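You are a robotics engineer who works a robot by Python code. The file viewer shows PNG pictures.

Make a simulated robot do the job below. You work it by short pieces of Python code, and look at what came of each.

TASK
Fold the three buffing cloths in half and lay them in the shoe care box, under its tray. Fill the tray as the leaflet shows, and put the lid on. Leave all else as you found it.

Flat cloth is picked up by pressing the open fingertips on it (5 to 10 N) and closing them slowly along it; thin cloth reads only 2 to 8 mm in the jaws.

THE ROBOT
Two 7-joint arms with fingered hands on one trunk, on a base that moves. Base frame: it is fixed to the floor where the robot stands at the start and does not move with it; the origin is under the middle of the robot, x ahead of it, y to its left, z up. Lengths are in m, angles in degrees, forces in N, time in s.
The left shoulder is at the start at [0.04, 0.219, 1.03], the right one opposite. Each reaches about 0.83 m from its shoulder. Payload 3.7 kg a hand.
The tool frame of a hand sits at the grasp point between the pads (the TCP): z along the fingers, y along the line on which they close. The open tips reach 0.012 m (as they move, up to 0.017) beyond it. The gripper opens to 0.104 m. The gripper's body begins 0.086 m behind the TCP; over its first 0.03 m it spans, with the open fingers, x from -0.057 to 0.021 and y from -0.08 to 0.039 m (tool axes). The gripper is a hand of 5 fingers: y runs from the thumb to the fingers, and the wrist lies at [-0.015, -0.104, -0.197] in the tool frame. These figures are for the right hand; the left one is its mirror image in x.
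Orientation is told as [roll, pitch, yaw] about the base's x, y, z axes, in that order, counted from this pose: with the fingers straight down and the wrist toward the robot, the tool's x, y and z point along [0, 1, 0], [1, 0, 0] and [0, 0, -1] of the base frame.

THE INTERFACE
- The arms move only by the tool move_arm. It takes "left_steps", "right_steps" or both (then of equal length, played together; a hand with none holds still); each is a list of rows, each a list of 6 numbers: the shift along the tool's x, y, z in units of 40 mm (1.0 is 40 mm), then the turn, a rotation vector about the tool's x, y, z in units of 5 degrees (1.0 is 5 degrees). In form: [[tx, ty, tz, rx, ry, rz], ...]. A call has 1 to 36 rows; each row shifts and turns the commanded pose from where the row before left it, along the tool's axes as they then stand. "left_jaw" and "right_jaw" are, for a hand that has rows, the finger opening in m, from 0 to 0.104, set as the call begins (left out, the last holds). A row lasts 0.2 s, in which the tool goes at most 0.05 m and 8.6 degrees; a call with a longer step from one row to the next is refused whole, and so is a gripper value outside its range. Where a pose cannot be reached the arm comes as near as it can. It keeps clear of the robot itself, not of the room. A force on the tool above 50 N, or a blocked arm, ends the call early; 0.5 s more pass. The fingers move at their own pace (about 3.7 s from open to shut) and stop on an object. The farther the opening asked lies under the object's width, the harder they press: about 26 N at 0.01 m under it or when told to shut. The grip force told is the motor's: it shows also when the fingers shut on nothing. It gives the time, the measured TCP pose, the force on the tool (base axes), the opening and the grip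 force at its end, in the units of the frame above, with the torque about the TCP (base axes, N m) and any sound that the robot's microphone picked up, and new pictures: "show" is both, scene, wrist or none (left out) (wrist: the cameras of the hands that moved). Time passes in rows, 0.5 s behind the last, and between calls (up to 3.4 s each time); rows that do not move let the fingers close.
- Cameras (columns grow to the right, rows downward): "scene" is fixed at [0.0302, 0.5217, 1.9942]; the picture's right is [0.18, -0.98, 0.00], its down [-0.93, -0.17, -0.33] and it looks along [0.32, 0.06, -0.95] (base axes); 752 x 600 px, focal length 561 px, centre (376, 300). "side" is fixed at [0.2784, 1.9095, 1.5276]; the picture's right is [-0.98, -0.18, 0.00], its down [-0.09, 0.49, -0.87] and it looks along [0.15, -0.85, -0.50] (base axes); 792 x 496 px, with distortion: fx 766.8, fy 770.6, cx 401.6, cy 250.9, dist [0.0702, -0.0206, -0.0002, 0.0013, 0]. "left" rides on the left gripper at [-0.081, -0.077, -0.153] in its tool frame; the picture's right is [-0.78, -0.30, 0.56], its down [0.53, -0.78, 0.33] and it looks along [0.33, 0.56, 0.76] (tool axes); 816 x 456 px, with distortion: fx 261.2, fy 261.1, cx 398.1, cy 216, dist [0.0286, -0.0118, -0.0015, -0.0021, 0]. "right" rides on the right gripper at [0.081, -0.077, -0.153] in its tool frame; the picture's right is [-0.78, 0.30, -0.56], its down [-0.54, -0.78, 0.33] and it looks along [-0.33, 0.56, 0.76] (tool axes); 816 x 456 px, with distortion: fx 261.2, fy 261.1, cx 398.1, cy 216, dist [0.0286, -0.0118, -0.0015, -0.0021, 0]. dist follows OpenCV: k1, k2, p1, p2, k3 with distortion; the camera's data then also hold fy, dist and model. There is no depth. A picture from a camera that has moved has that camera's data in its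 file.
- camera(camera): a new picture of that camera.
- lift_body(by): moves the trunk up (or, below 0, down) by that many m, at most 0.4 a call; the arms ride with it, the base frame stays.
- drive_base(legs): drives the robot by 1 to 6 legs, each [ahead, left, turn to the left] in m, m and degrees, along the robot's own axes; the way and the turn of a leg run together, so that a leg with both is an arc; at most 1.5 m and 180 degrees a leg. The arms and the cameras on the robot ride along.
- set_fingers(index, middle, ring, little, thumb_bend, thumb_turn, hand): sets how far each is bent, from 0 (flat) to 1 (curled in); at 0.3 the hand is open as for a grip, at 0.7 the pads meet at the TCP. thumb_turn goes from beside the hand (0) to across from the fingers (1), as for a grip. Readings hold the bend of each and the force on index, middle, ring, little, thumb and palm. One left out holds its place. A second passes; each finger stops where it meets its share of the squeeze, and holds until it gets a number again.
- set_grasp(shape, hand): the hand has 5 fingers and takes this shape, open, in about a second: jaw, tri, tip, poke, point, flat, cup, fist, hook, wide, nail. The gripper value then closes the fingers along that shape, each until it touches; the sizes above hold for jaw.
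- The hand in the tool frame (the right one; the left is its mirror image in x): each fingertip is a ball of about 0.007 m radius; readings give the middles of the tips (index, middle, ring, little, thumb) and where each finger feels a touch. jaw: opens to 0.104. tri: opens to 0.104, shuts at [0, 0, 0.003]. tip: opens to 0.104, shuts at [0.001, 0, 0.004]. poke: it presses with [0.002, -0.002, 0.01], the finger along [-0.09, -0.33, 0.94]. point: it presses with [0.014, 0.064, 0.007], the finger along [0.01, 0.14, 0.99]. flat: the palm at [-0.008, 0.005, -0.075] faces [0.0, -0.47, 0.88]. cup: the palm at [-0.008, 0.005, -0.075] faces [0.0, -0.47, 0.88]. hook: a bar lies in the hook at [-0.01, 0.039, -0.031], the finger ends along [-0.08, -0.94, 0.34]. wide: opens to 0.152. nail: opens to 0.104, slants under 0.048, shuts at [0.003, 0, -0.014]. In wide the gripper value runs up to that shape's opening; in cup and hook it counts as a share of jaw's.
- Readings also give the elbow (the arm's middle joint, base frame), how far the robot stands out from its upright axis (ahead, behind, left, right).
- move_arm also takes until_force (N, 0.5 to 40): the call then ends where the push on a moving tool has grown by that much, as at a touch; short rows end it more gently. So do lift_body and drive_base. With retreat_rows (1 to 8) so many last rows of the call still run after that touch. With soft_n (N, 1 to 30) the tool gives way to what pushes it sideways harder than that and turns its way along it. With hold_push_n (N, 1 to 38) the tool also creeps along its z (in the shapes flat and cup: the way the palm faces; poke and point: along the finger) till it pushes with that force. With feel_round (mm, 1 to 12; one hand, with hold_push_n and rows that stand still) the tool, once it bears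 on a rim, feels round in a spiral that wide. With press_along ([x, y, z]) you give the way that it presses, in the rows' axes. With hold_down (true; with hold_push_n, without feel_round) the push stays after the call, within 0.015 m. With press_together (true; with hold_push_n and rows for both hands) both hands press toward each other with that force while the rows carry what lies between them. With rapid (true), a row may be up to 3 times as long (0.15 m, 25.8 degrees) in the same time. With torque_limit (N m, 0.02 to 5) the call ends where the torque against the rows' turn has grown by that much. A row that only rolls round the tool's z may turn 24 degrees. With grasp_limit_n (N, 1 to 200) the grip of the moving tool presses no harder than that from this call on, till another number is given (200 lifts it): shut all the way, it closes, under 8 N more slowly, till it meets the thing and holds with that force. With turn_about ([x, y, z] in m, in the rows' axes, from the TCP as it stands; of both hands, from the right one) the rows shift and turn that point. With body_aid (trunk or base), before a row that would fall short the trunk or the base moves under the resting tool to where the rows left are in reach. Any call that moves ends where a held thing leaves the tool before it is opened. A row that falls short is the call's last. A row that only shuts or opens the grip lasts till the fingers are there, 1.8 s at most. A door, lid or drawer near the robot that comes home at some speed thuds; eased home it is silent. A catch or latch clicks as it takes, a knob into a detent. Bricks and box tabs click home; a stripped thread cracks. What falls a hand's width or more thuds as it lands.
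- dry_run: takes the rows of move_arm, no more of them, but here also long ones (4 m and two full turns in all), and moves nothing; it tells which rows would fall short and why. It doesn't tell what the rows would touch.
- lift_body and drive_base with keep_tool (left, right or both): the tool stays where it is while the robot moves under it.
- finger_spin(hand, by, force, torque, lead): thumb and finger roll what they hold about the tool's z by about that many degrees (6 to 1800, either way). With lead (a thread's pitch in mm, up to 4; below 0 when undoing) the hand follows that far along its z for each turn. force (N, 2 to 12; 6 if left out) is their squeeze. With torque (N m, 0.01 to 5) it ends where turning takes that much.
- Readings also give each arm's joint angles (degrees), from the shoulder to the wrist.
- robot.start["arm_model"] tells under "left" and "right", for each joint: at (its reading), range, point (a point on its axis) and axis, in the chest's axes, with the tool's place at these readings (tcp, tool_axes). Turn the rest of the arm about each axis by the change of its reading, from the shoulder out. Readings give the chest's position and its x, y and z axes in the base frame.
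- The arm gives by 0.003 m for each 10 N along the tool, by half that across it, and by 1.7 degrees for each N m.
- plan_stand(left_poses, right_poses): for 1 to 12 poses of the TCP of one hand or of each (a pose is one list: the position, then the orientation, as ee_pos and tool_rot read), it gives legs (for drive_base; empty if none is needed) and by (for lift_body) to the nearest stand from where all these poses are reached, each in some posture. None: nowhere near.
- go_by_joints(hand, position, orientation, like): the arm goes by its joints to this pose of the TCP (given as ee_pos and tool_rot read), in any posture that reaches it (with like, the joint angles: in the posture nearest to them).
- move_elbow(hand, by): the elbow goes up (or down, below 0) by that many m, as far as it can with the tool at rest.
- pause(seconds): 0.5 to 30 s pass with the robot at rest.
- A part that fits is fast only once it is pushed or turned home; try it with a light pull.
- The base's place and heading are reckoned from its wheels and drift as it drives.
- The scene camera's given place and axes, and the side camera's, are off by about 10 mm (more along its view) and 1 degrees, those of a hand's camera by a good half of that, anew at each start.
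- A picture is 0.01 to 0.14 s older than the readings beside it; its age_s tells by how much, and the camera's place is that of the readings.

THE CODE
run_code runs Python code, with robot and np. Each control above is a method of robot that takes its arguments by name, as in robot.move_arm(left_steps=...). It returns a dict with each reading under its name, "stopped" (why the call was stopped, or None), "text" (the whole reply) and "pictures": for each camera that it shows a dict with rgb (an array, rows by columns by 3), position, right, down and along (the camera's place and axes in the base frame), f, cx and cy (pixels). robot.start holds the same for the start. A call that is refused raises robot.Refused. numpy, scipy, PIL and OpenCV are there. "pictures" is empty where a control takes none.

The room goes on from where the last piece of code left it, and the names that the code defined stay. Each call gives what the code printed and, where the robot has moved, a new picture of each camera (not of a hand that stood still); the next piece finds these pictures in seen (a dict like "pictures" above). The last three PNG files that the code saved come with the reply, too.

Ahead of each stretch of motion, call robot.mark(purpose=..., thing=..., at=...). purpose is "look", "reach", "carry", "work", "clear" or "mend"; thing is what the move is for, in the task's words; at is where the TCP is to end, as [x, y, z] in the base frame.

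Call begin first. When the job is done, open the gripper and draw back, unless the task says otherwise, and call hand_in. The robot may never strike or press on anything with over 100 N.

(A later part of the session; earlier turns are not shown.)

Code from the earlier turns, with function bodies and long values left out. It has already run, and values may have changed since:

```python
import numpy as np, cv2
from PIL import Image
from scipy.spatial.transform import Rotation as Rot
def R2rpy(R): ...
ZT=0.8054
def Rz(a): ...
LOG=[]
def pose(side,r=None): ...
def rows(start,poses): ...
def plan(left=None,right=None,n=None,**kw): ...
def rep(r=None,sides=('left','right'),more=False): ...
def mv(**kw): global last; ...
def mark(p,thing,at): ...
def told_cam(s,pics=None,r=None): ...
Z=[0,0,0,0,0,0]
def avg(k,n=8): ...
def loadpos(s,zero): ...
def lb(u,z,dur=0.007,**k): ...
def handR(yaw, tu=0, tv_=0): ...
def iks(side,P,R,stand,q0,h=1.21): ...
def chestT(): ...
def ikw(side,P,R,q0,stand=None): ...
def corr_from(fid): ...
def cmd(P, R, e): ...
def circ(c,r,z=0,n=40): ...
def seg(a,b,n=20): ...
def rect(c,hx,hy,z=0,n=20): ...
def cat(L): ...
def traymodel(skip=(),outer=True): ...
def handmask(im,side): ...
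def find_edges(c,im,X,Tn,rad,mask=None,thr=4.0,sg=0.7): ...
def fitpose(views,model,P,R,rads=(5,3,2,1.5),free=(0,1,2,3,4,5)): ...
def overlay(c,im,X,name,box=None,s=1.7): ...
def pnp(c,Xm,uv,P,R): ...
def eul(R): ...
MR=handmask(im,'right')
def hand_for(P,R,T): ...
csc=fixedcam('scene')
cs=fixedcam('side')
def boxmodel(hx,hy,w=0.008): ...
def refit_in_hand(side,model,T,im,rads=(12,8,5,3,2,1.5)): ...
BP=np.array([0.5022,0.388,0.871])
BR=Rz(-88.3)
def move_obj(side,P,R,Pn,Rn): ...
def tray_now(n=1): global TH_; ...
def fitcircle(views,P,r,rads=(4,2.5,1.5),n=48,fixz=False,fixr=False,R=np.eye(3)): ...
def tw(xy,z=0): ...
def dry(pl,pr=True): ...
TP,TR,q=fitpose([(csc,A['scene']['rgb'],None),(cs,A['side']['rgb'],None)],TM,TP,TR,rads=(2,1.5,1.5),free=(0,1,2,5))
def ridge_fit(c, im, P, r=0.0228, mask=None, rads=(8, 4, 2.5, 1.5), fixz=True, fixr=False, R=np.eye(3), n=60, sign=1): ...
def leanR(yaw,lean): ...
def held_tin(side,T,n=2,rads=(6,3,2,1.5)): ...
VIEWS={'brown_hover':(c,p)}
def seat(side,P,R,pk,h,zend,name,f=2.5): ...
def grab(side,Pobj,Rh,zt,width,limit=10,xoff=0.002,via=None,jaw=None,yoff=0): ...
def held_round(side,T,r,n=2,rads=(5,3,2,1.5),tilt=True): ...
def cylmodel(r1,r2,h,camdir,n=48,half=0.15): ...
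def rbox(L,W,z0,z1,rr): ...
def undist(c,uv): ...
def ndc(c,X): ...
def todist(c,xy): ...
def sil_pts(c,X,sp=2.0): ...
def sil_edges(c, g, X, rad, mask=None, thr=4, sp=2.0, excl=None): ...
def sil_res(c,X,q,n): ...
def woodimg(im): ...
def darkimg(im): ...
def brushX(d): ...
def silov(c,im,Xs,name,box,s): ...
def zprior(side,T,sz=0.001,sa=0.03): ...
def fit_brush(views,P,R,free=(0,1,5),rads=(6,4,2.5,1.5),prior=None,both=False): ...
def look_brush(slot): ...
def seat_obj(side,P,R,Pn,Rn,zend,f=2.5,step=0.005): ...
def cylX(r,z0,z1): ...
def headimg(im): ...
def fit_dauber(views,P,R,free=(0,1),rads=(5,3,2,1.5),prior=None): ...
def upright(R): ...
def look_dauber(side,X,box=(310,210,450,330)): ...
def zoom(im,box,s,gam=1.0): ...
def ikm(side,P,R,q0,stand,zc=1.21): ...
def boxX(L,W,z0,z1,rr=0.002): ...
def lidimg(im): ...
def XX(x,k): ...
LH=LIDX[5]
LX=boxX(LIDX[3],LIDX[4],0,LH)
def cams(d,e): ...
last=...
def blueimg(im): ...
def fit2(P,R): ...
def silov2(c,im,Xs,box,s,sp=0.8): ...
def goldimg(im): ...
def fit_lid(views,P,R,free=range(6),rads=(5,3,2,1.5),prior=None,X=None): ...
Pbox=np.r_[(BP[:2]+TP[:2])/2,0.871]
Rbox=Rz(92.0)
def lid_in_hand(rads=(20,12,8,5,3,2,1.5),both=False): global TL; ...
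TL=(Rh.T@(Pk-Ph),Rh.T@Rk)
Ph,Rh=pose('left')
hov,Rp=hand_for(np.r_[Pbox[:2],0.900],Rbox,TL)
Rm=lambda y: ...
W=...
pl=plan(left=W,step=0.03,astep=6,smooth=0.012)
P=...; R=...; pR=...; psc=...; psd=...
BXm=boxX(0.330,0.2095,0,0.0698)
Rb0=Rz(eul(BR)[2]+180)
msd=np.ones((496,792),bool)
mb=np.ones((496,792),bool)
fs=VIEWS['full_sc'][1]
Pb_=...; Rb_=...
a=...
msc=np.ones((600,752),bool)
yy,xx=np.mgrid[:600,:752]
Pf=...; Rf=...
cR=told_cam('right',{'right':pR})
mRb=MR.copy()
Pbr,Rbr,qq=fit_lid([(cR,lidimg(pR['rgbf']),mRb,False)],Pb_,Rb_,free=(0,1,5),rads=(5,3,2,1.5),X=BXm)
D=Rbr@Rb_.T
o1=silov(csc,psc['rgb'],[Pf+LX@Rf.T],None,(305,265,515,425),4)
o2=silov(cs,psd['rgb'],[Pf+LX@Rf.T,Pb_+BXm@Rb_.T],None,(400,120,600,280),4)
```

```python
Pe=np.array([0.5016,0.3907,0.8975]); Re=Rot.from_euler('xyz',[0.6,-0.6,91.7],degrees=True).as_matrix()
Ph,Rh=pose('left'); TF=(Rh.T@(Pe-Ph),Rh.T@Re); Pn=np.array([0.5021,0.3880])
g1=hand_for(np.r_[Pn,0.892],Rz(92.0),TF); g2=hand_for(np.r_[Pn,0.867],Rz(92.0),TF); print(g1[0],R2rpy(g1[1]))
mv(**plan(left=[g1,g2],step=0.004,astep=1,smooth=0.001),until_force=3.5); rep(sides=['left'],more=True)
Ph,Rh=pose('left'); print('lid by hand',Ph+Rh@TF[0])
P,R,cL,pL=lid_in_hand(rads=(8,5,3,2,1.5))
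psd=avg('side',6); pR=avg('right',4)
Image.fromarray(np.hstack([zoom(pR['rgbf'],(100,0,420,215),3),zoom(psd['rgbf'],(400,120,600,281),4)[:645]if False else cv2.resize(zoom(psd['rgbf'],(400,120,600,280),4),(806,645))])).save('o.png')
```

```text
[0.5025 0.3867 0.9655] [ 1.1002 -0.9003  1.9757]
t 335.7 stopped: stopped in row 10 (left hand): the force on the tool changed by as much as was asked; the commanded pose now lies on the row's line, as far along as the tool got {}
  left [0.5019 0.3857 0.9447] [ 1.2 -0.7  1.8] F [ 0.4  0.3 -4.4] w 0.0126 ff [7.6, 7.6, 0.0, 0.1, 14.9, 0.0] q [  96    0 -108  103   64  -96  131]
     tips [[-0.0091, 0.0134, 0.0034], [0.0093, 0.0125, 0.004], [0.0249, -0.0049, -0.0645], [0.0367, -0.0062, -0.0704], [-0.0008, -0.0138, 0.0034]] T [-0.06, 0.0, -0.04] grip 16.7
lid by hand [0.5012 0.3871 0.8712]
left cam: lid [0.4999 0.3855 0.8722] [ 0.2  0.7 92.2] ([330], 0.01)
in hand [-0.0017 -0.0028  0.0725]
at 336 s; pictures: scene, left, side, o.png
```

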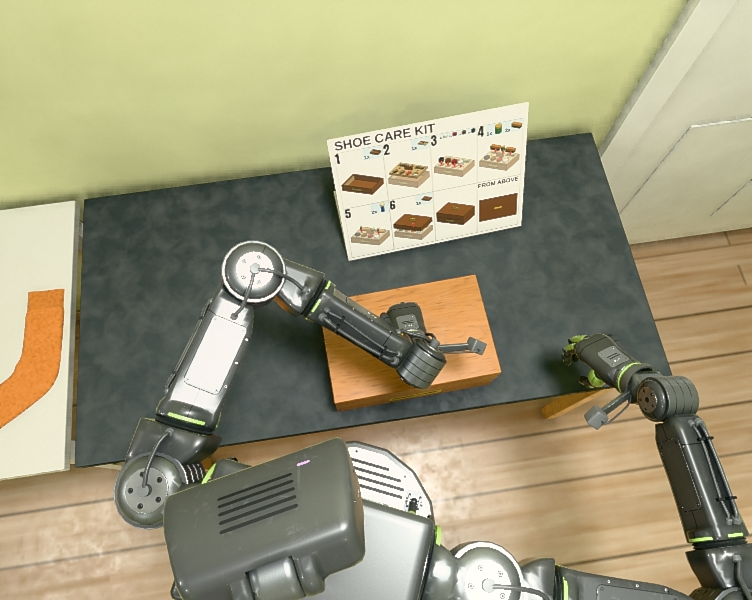

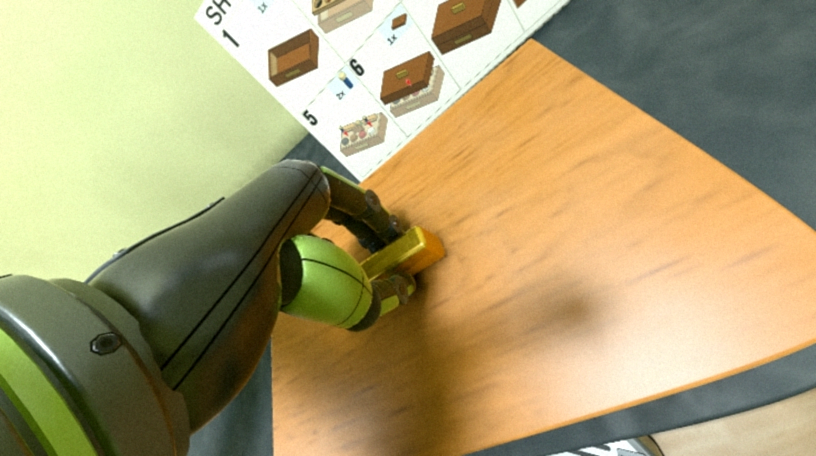

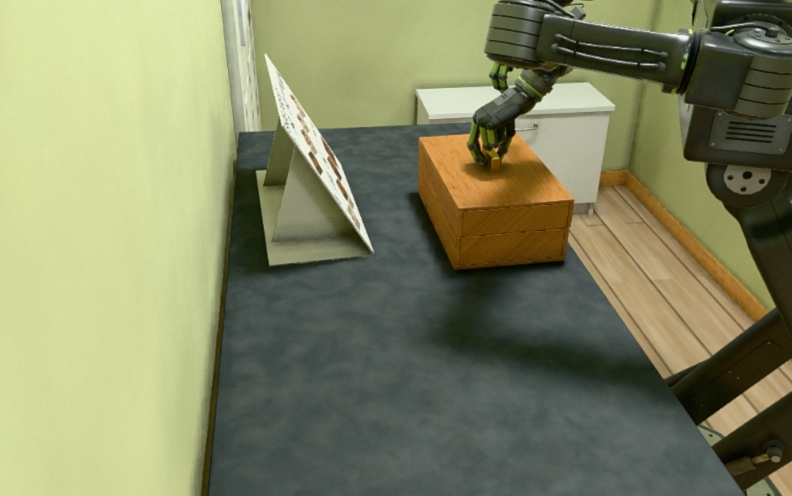

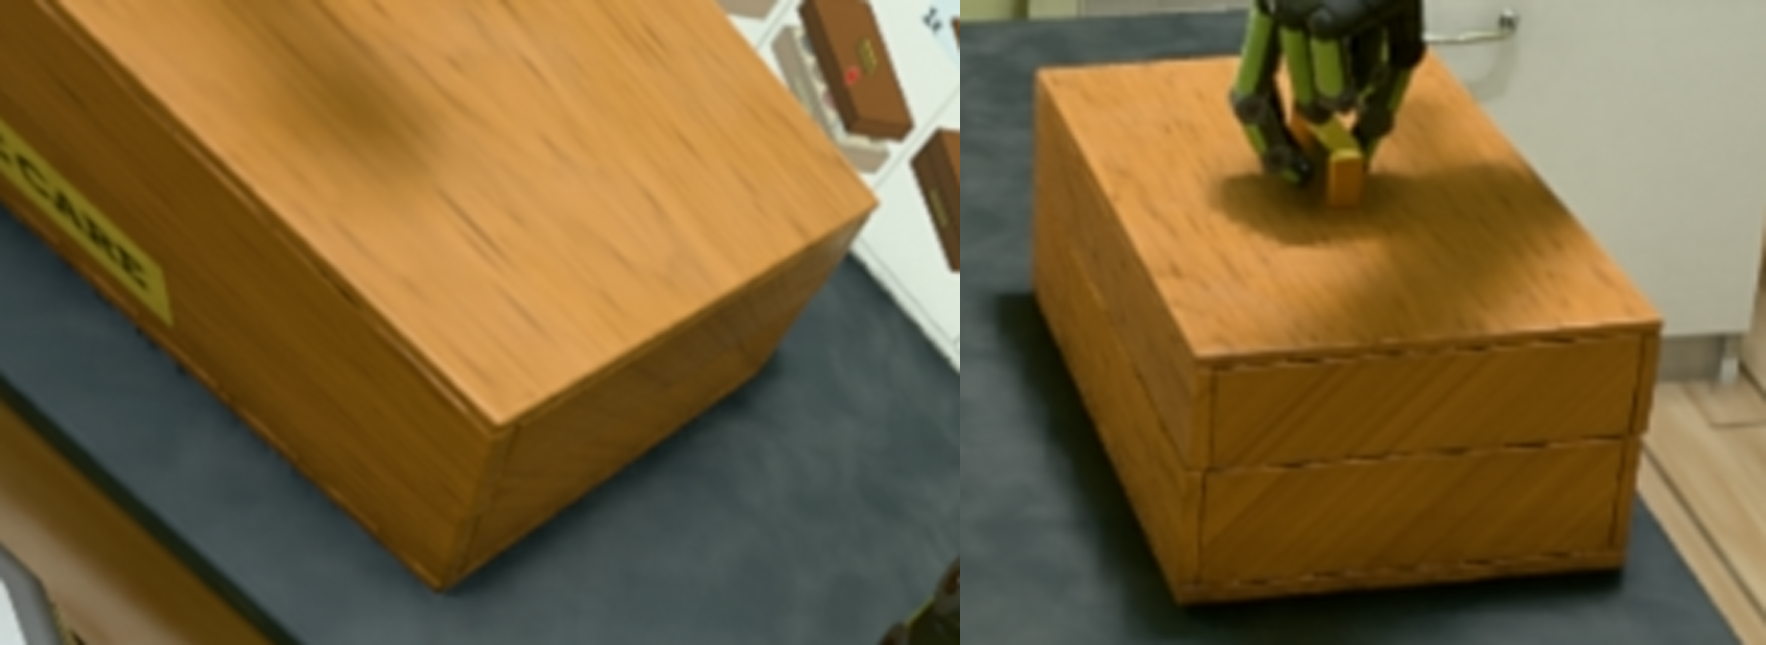

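```python
Ph,Rh=pose('left'); mark('work','lid',Ph+[0.001,0.0005,-0.002])
mv(left_steps=rows((Ph,Rh),[(Ph+[0.001,0.0005,0],Rh)]+[(Ph+[0.001,0.0005,-0.0015*k],Rh) for k in range(1,5)]),until_force=10); rep(sides=['left'],more=True)
print(pose('left')[0]-Ph)
psc=avg('scene',6); psd=avg('side',6)
CX=boxX(0.330,0.2095,0,LH); ms2=msd.copy(); ms2[232:]=False; ms2[:145,465:530]=False; ms2[(yy[:496,:752].max()>0)&False]=False
ms2[170:,:460]=False
Pf,Rf,qq=fit_lid([(csc,lidimg(psc['rgbf']),msc,False),(cs,lidimg(psd['rgbf']),ms2,False)],np.r_[Pn,0.871],Rz(92),rads=(3,2,1.5),free=(0,1,2,5)); print(Pf,eul(Rf),qq)
Image.fromarray(zoom(psd['rgbf'],(400,120,600,280),6)).save('o.png')
```

```text
t 337.4 stopped: stopped in row 5 (left hand): the force on the tool changed by as much as was asked; the commanded pose now lies on the row's line, as far along as the tool got {}
  left [0.5031 0.3867 0.9442] [ 1.2 -0.7  1.8] F [ 0.5  0.7 -1.2] w 0.0126 ff [7.9, 7.9, 0.0, 0.1, 15.8, 0.0] q [  96    0 -108  103   64  -96  131]
     tips [[-0.0091, 0.0134, 0.0034], [0.0093, 0.0125, 0.004], [0.0249, -0.0049, -0.0645], [0.0367, -0.0062, -0.0704], [-0.0008, -0.0138, 0.0034]] T [-0.08, 0.05, -0.03] grip 16.8
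[ 0.0013  0.001  -0.0005]
[0.5023 0.3883 0.8715] [ 0.   0.  92.1] ([101, 60], 0.25)
at 337 s; pictures: scene, side, o.png
```

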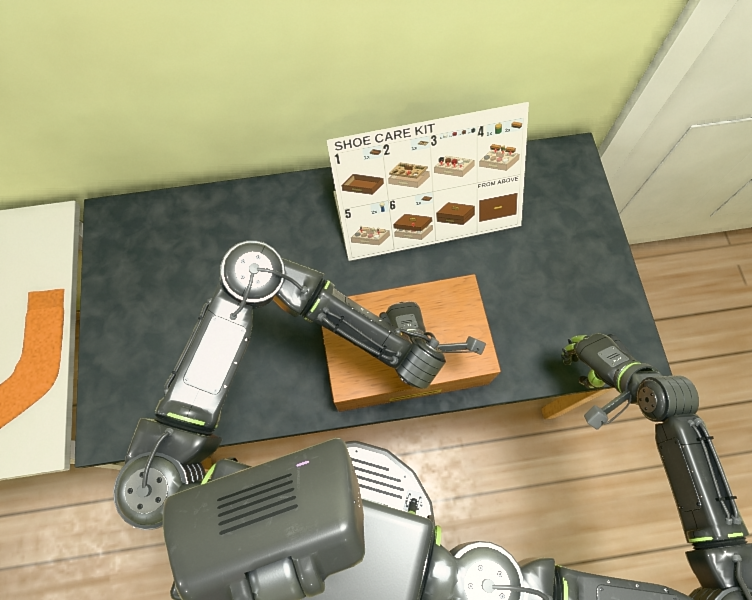

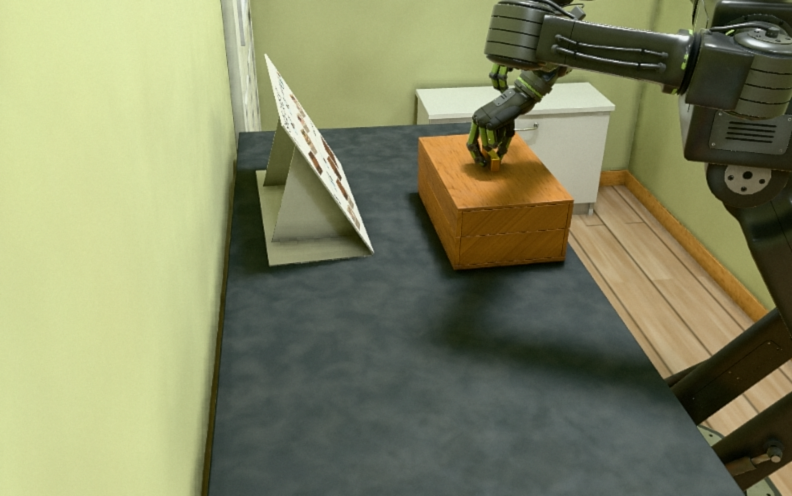

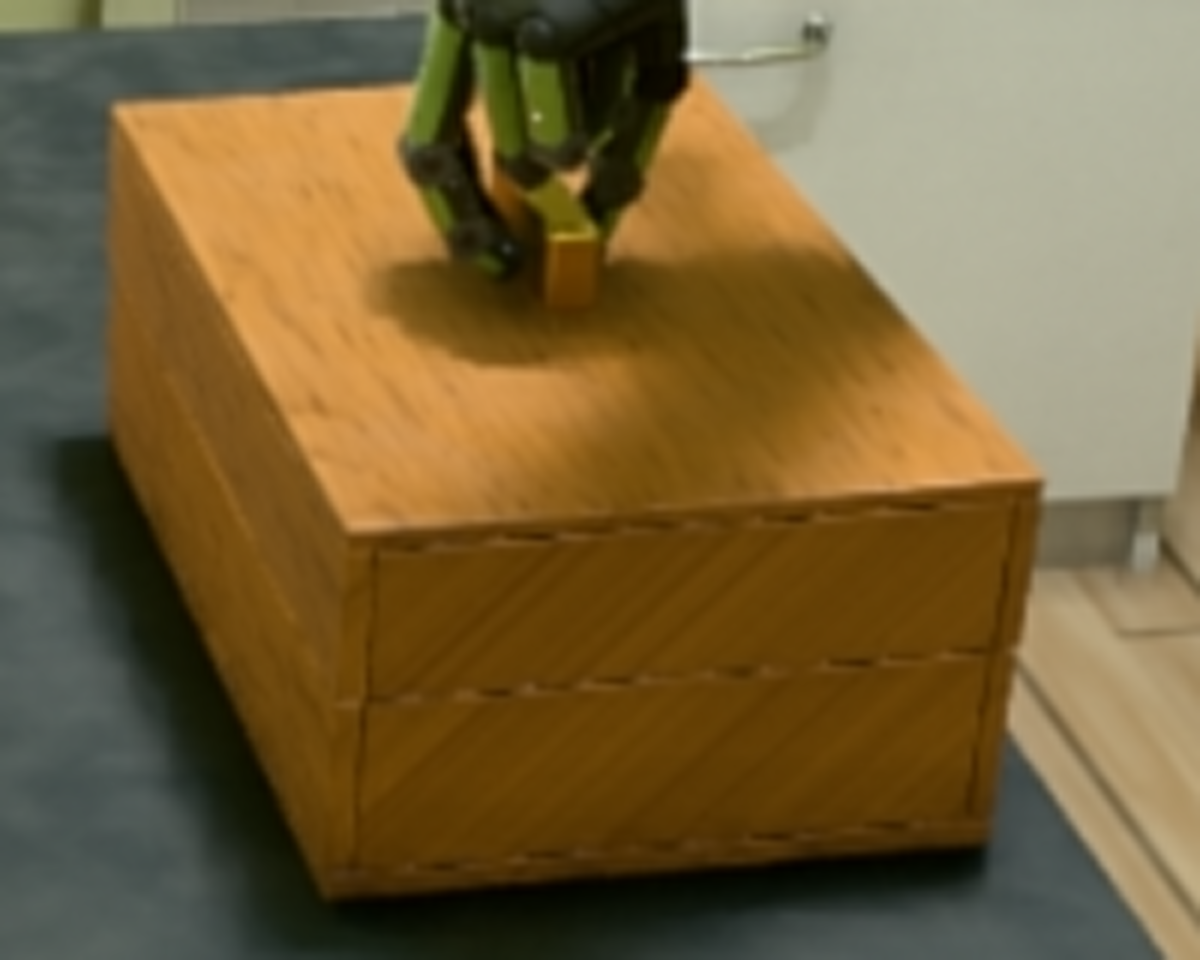

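```python
Ph,Rh=pose('left')
W=[(Ph+[0,0,0.05],Rh),(Ph+[0.005,0.08,0.08],handR(-8)),(np.array([0.56,0.74,1.02]),handR(-30))]
if dry(plan(left=W)):
    mark('clear','lid',W[-1][0])
    mv(left_steps=[Z]*2,left_jaw=0.030); rep(sides=['left'])
    mv(**plan(left=W,step=0.035,smooth=0.015),left_jaw=0.06); rep()
psc=avg('scene',6); psd=avg('side',6); pR=avg('right',3)
a=fit_lid([(csc,lidimg(psc['rgbf']),None,False),(cs,lidimg(psd['rgbf']),None,False)],np.r_[Pn,ZT],Rz(92),rads=(3,2,1.5),free=(0,1,2,3,4,5),X=boxX(0.330,0.2095,0,0.0698+LH)); print(a[0],eul(a[1]),a[2])
Image.fromarray(np.hstack([zoom(psc['rgbf'],(305,262,515,422),4),zoom(psd['rgbf'],(400,120,600,280),4)])).save('o.png')
s0=robot.start['pictures']; Image.fromarray(np.hstack([s0['scene']['rgb'],psc['rgb']])).save('t.png')
print([l for l in last['text'].split('\n') if 'stops so far' in l], [(r_['time_s'],k,r_[k]) for r_ in LOG for k in r_ if 'sound' in k])
```

```text
left hand would fall short: row 8, 9, 10, 11, 12, 13 (row 8: joint 4 at its end (1 is at the shoulder); short by 0.011 m and 1.0 degrees; the last pose is in reach with the trunk moved by -0.1 m; with body_aid the robot looks for a place from which the rows are in reach)
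[0.5021 0.3888 0.8028] [ 0.1 -0.4 91.8] ([164, 155], 0.24)
['stops so far: 1, the hardest at 70 N'] []
at 337 s; pictures: scene, side, o.png, t.png
```

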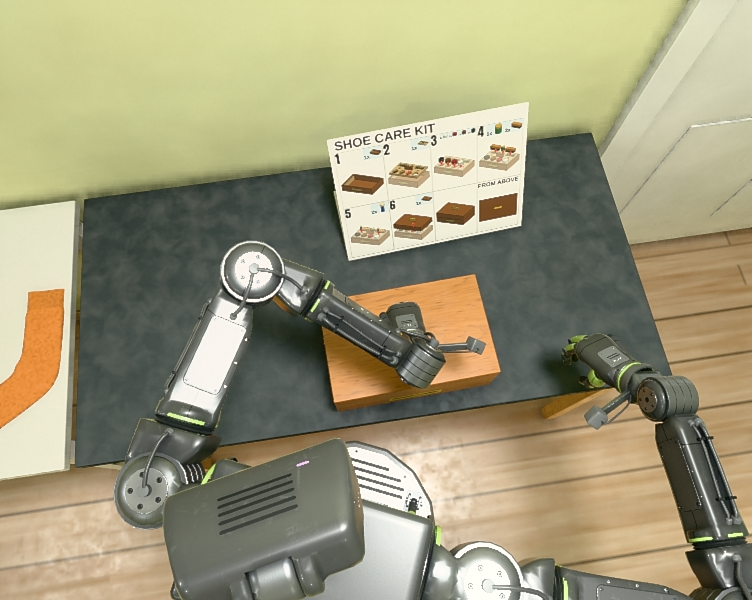

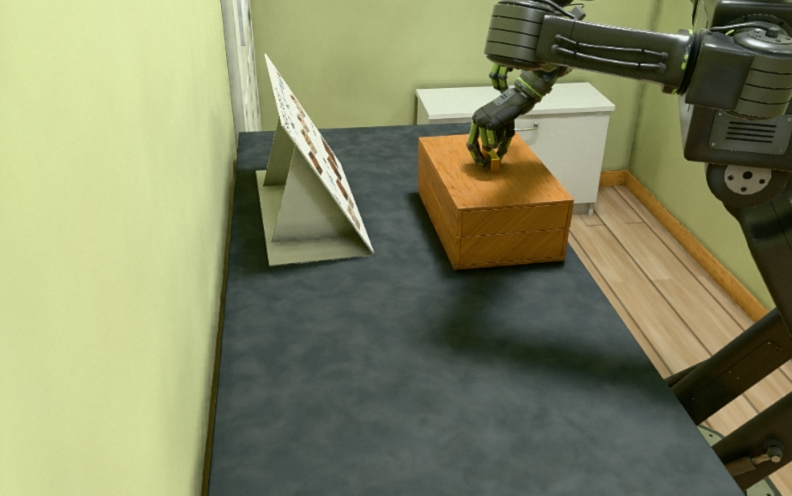

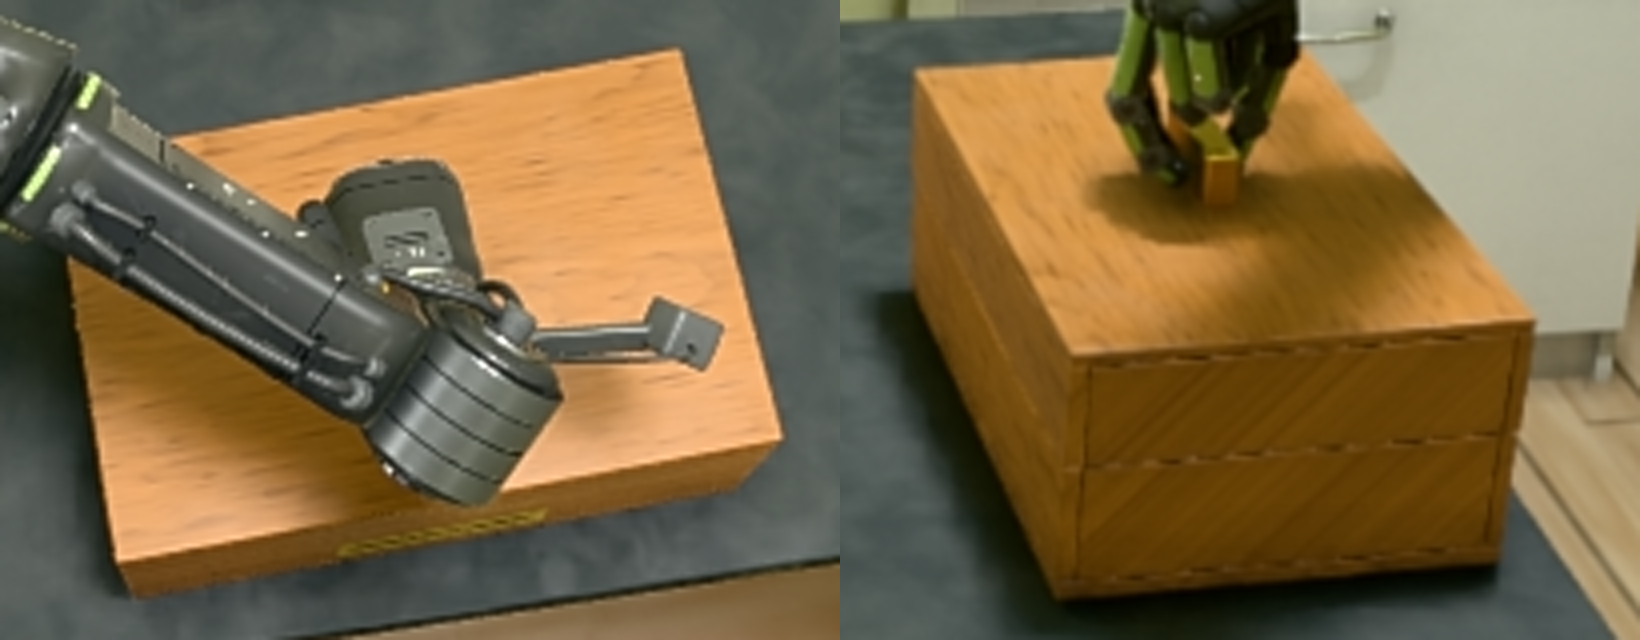

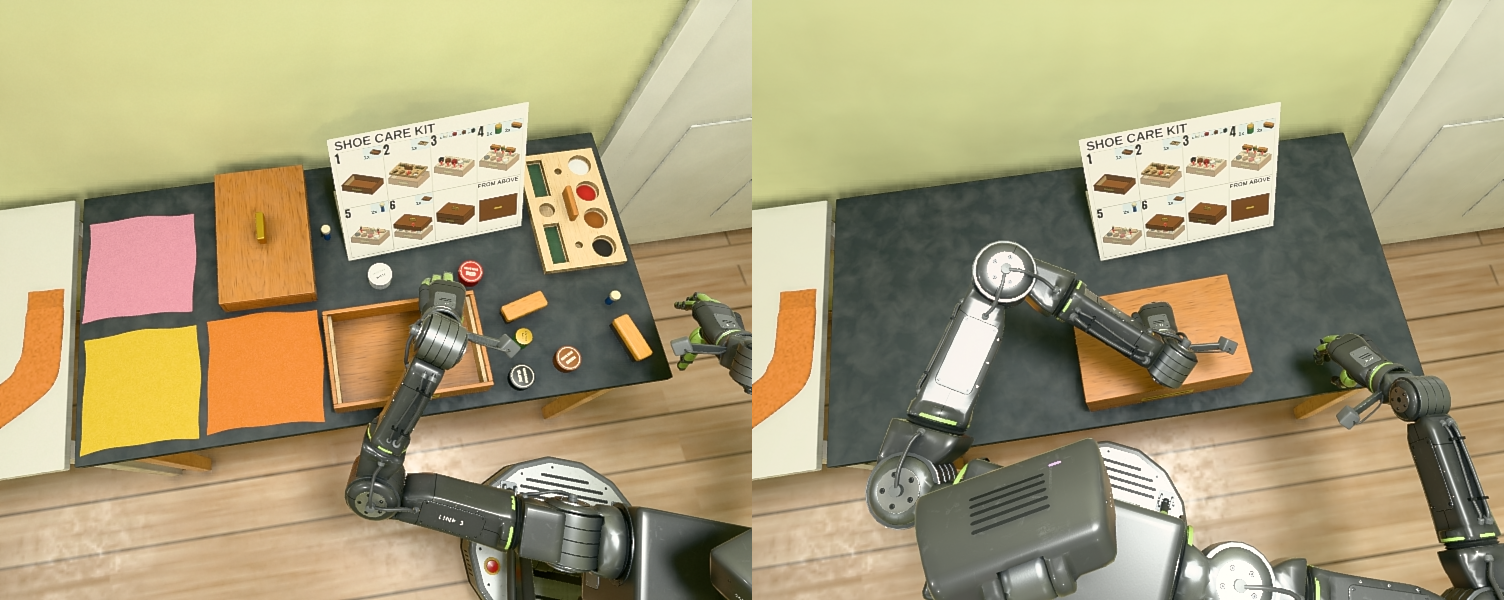

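```python
Ph,Rh=pose('left')
W=[(Ph+[0,0,0.05],Rh),(np.array([0.55,0.48,1.02]),handR(-12)),(np.array([0.65,0.73,1.02]),handR(-45))]
if dry(plan(left=W,step=0.035,smooth=0.015)):
    mark('clear','lid',W[-1][0])
    mv(left_steps=[Z]*2,left_jaw=0.030); rep(sides=['left'])
    mv(**plan(left=W,step=0.035,smooth=0.015),left_jaw=0.06); rep()
psc=avg('scene',6); psd=avg('side',6); pR=avg('right',3)
a=fit_lid([(csc,lidimg(psc['rgbf']),None,False),(cs,lidimg(psd['rgbf']),None,False)],np.r_[Pn,ZT],Rz(92),rads=(3,2,1.5),free=(0,1,2,3,4,5),X=boxX(0.330,0.2095,0,0.0698+LH)); print(a[0],eul(a[1]),a[2])
Image.fromarray(np.hstack([zoom(psc['rgbf'],(305,262,515,422),4),zoom(pR['rgbf'],(100,0,420,213),3)[:640] if False else cv2.resize(zoom(pR['rgbf'],(100,0,420,215),3),(953,640))])).save('o.png')
```

```text
every row is in reach
t 338.9 stopped: None {}
  left [0.5032 0.3866 0.9433] [ 1.2 -0.7  1.8] F [0.2 0.  0.2] w 0.0305 ff [0.0, 0.0, 0.0, 0.0, 0.1, 0.1] q [  96    0 -108  103   63  -96  131]
t 343.1 stopped: None {}
  left [0.6481 0.7316 1.019 ] [ -0.3  -0.3 -44.4] F [-0.1  0.1  0.4] w 0.0579 ff [0.0, 0.0, 0.0, 0.0, 0.1, 0.1] q [ 111   88 -110  123   81  -54   18]
  right [0.3744 0.09   0.9779] [-0.1 -0.3 16.1] F [0.1 0.3 0.4] w 0.0281 ff [0.0, 0.0, 0.1, 0.1, 0.0, 0.0] q [ 86  87 -92 109 102 -49 -24]
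[0.5022 0.3888 0.8028] [-0.1 -0.4 91.9] ([181, 129], 0.23)
at 343 s; pictures: scene, left, side, o.png
```

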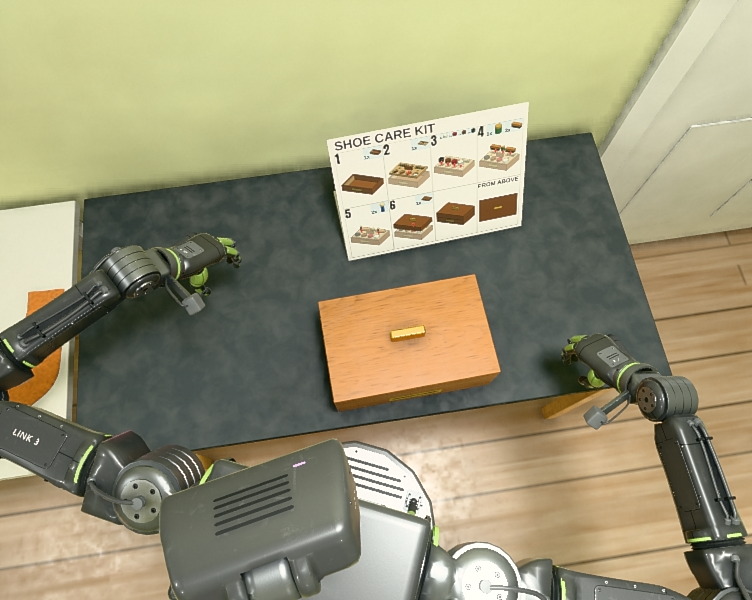

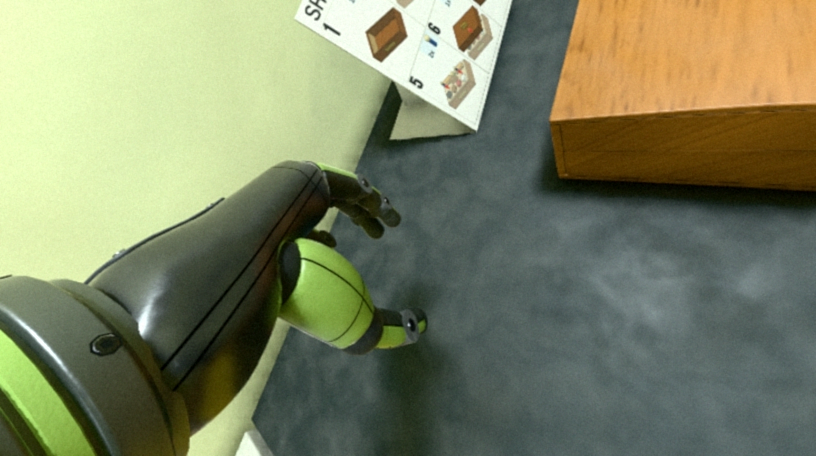

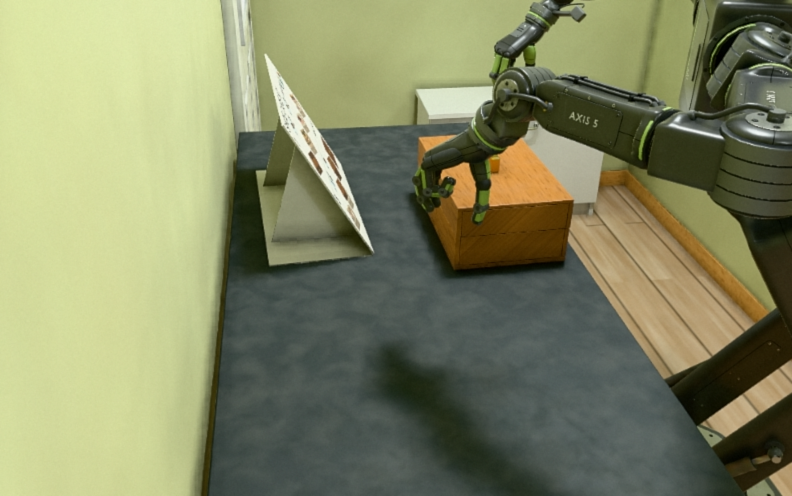

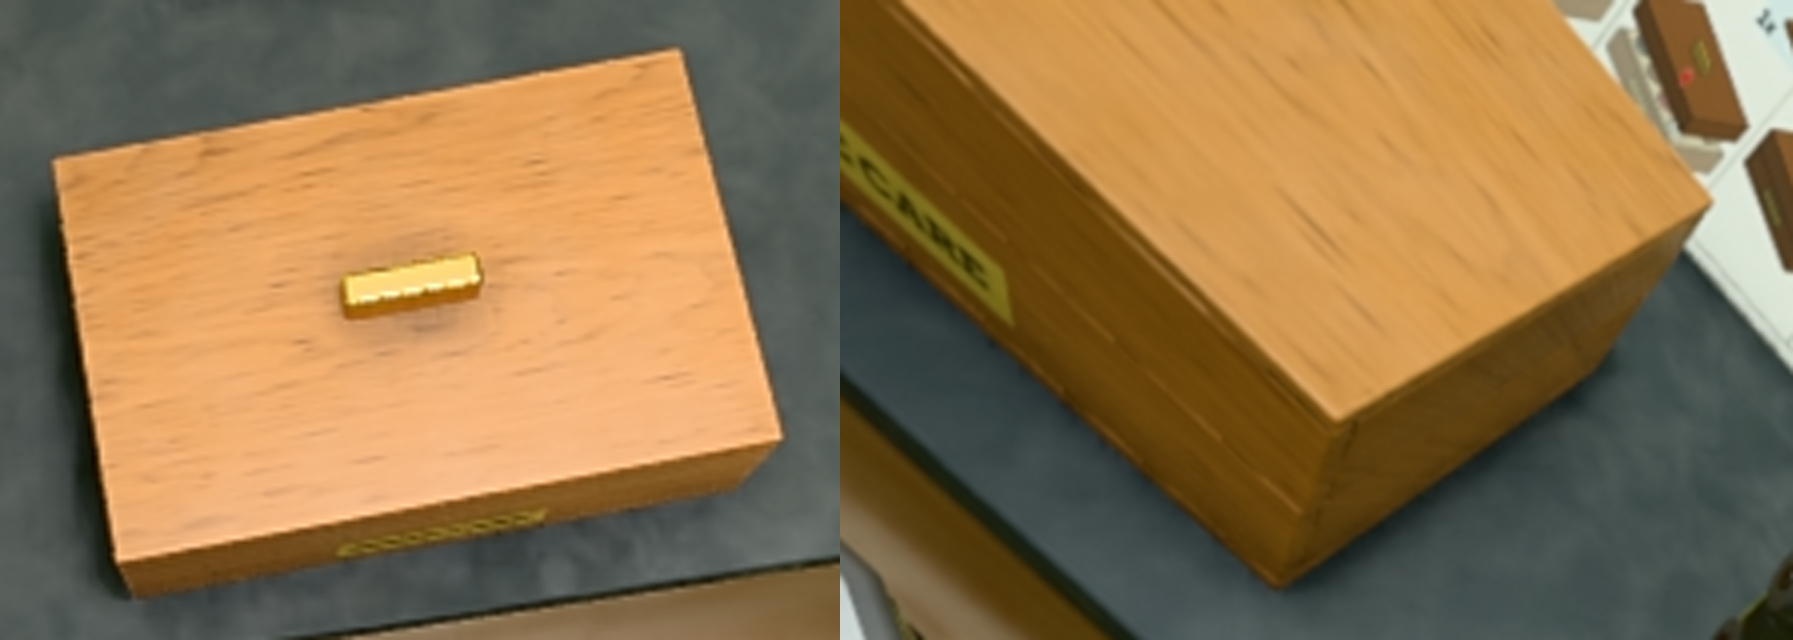

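Request:
hand_in()

```text
Handed in.
```

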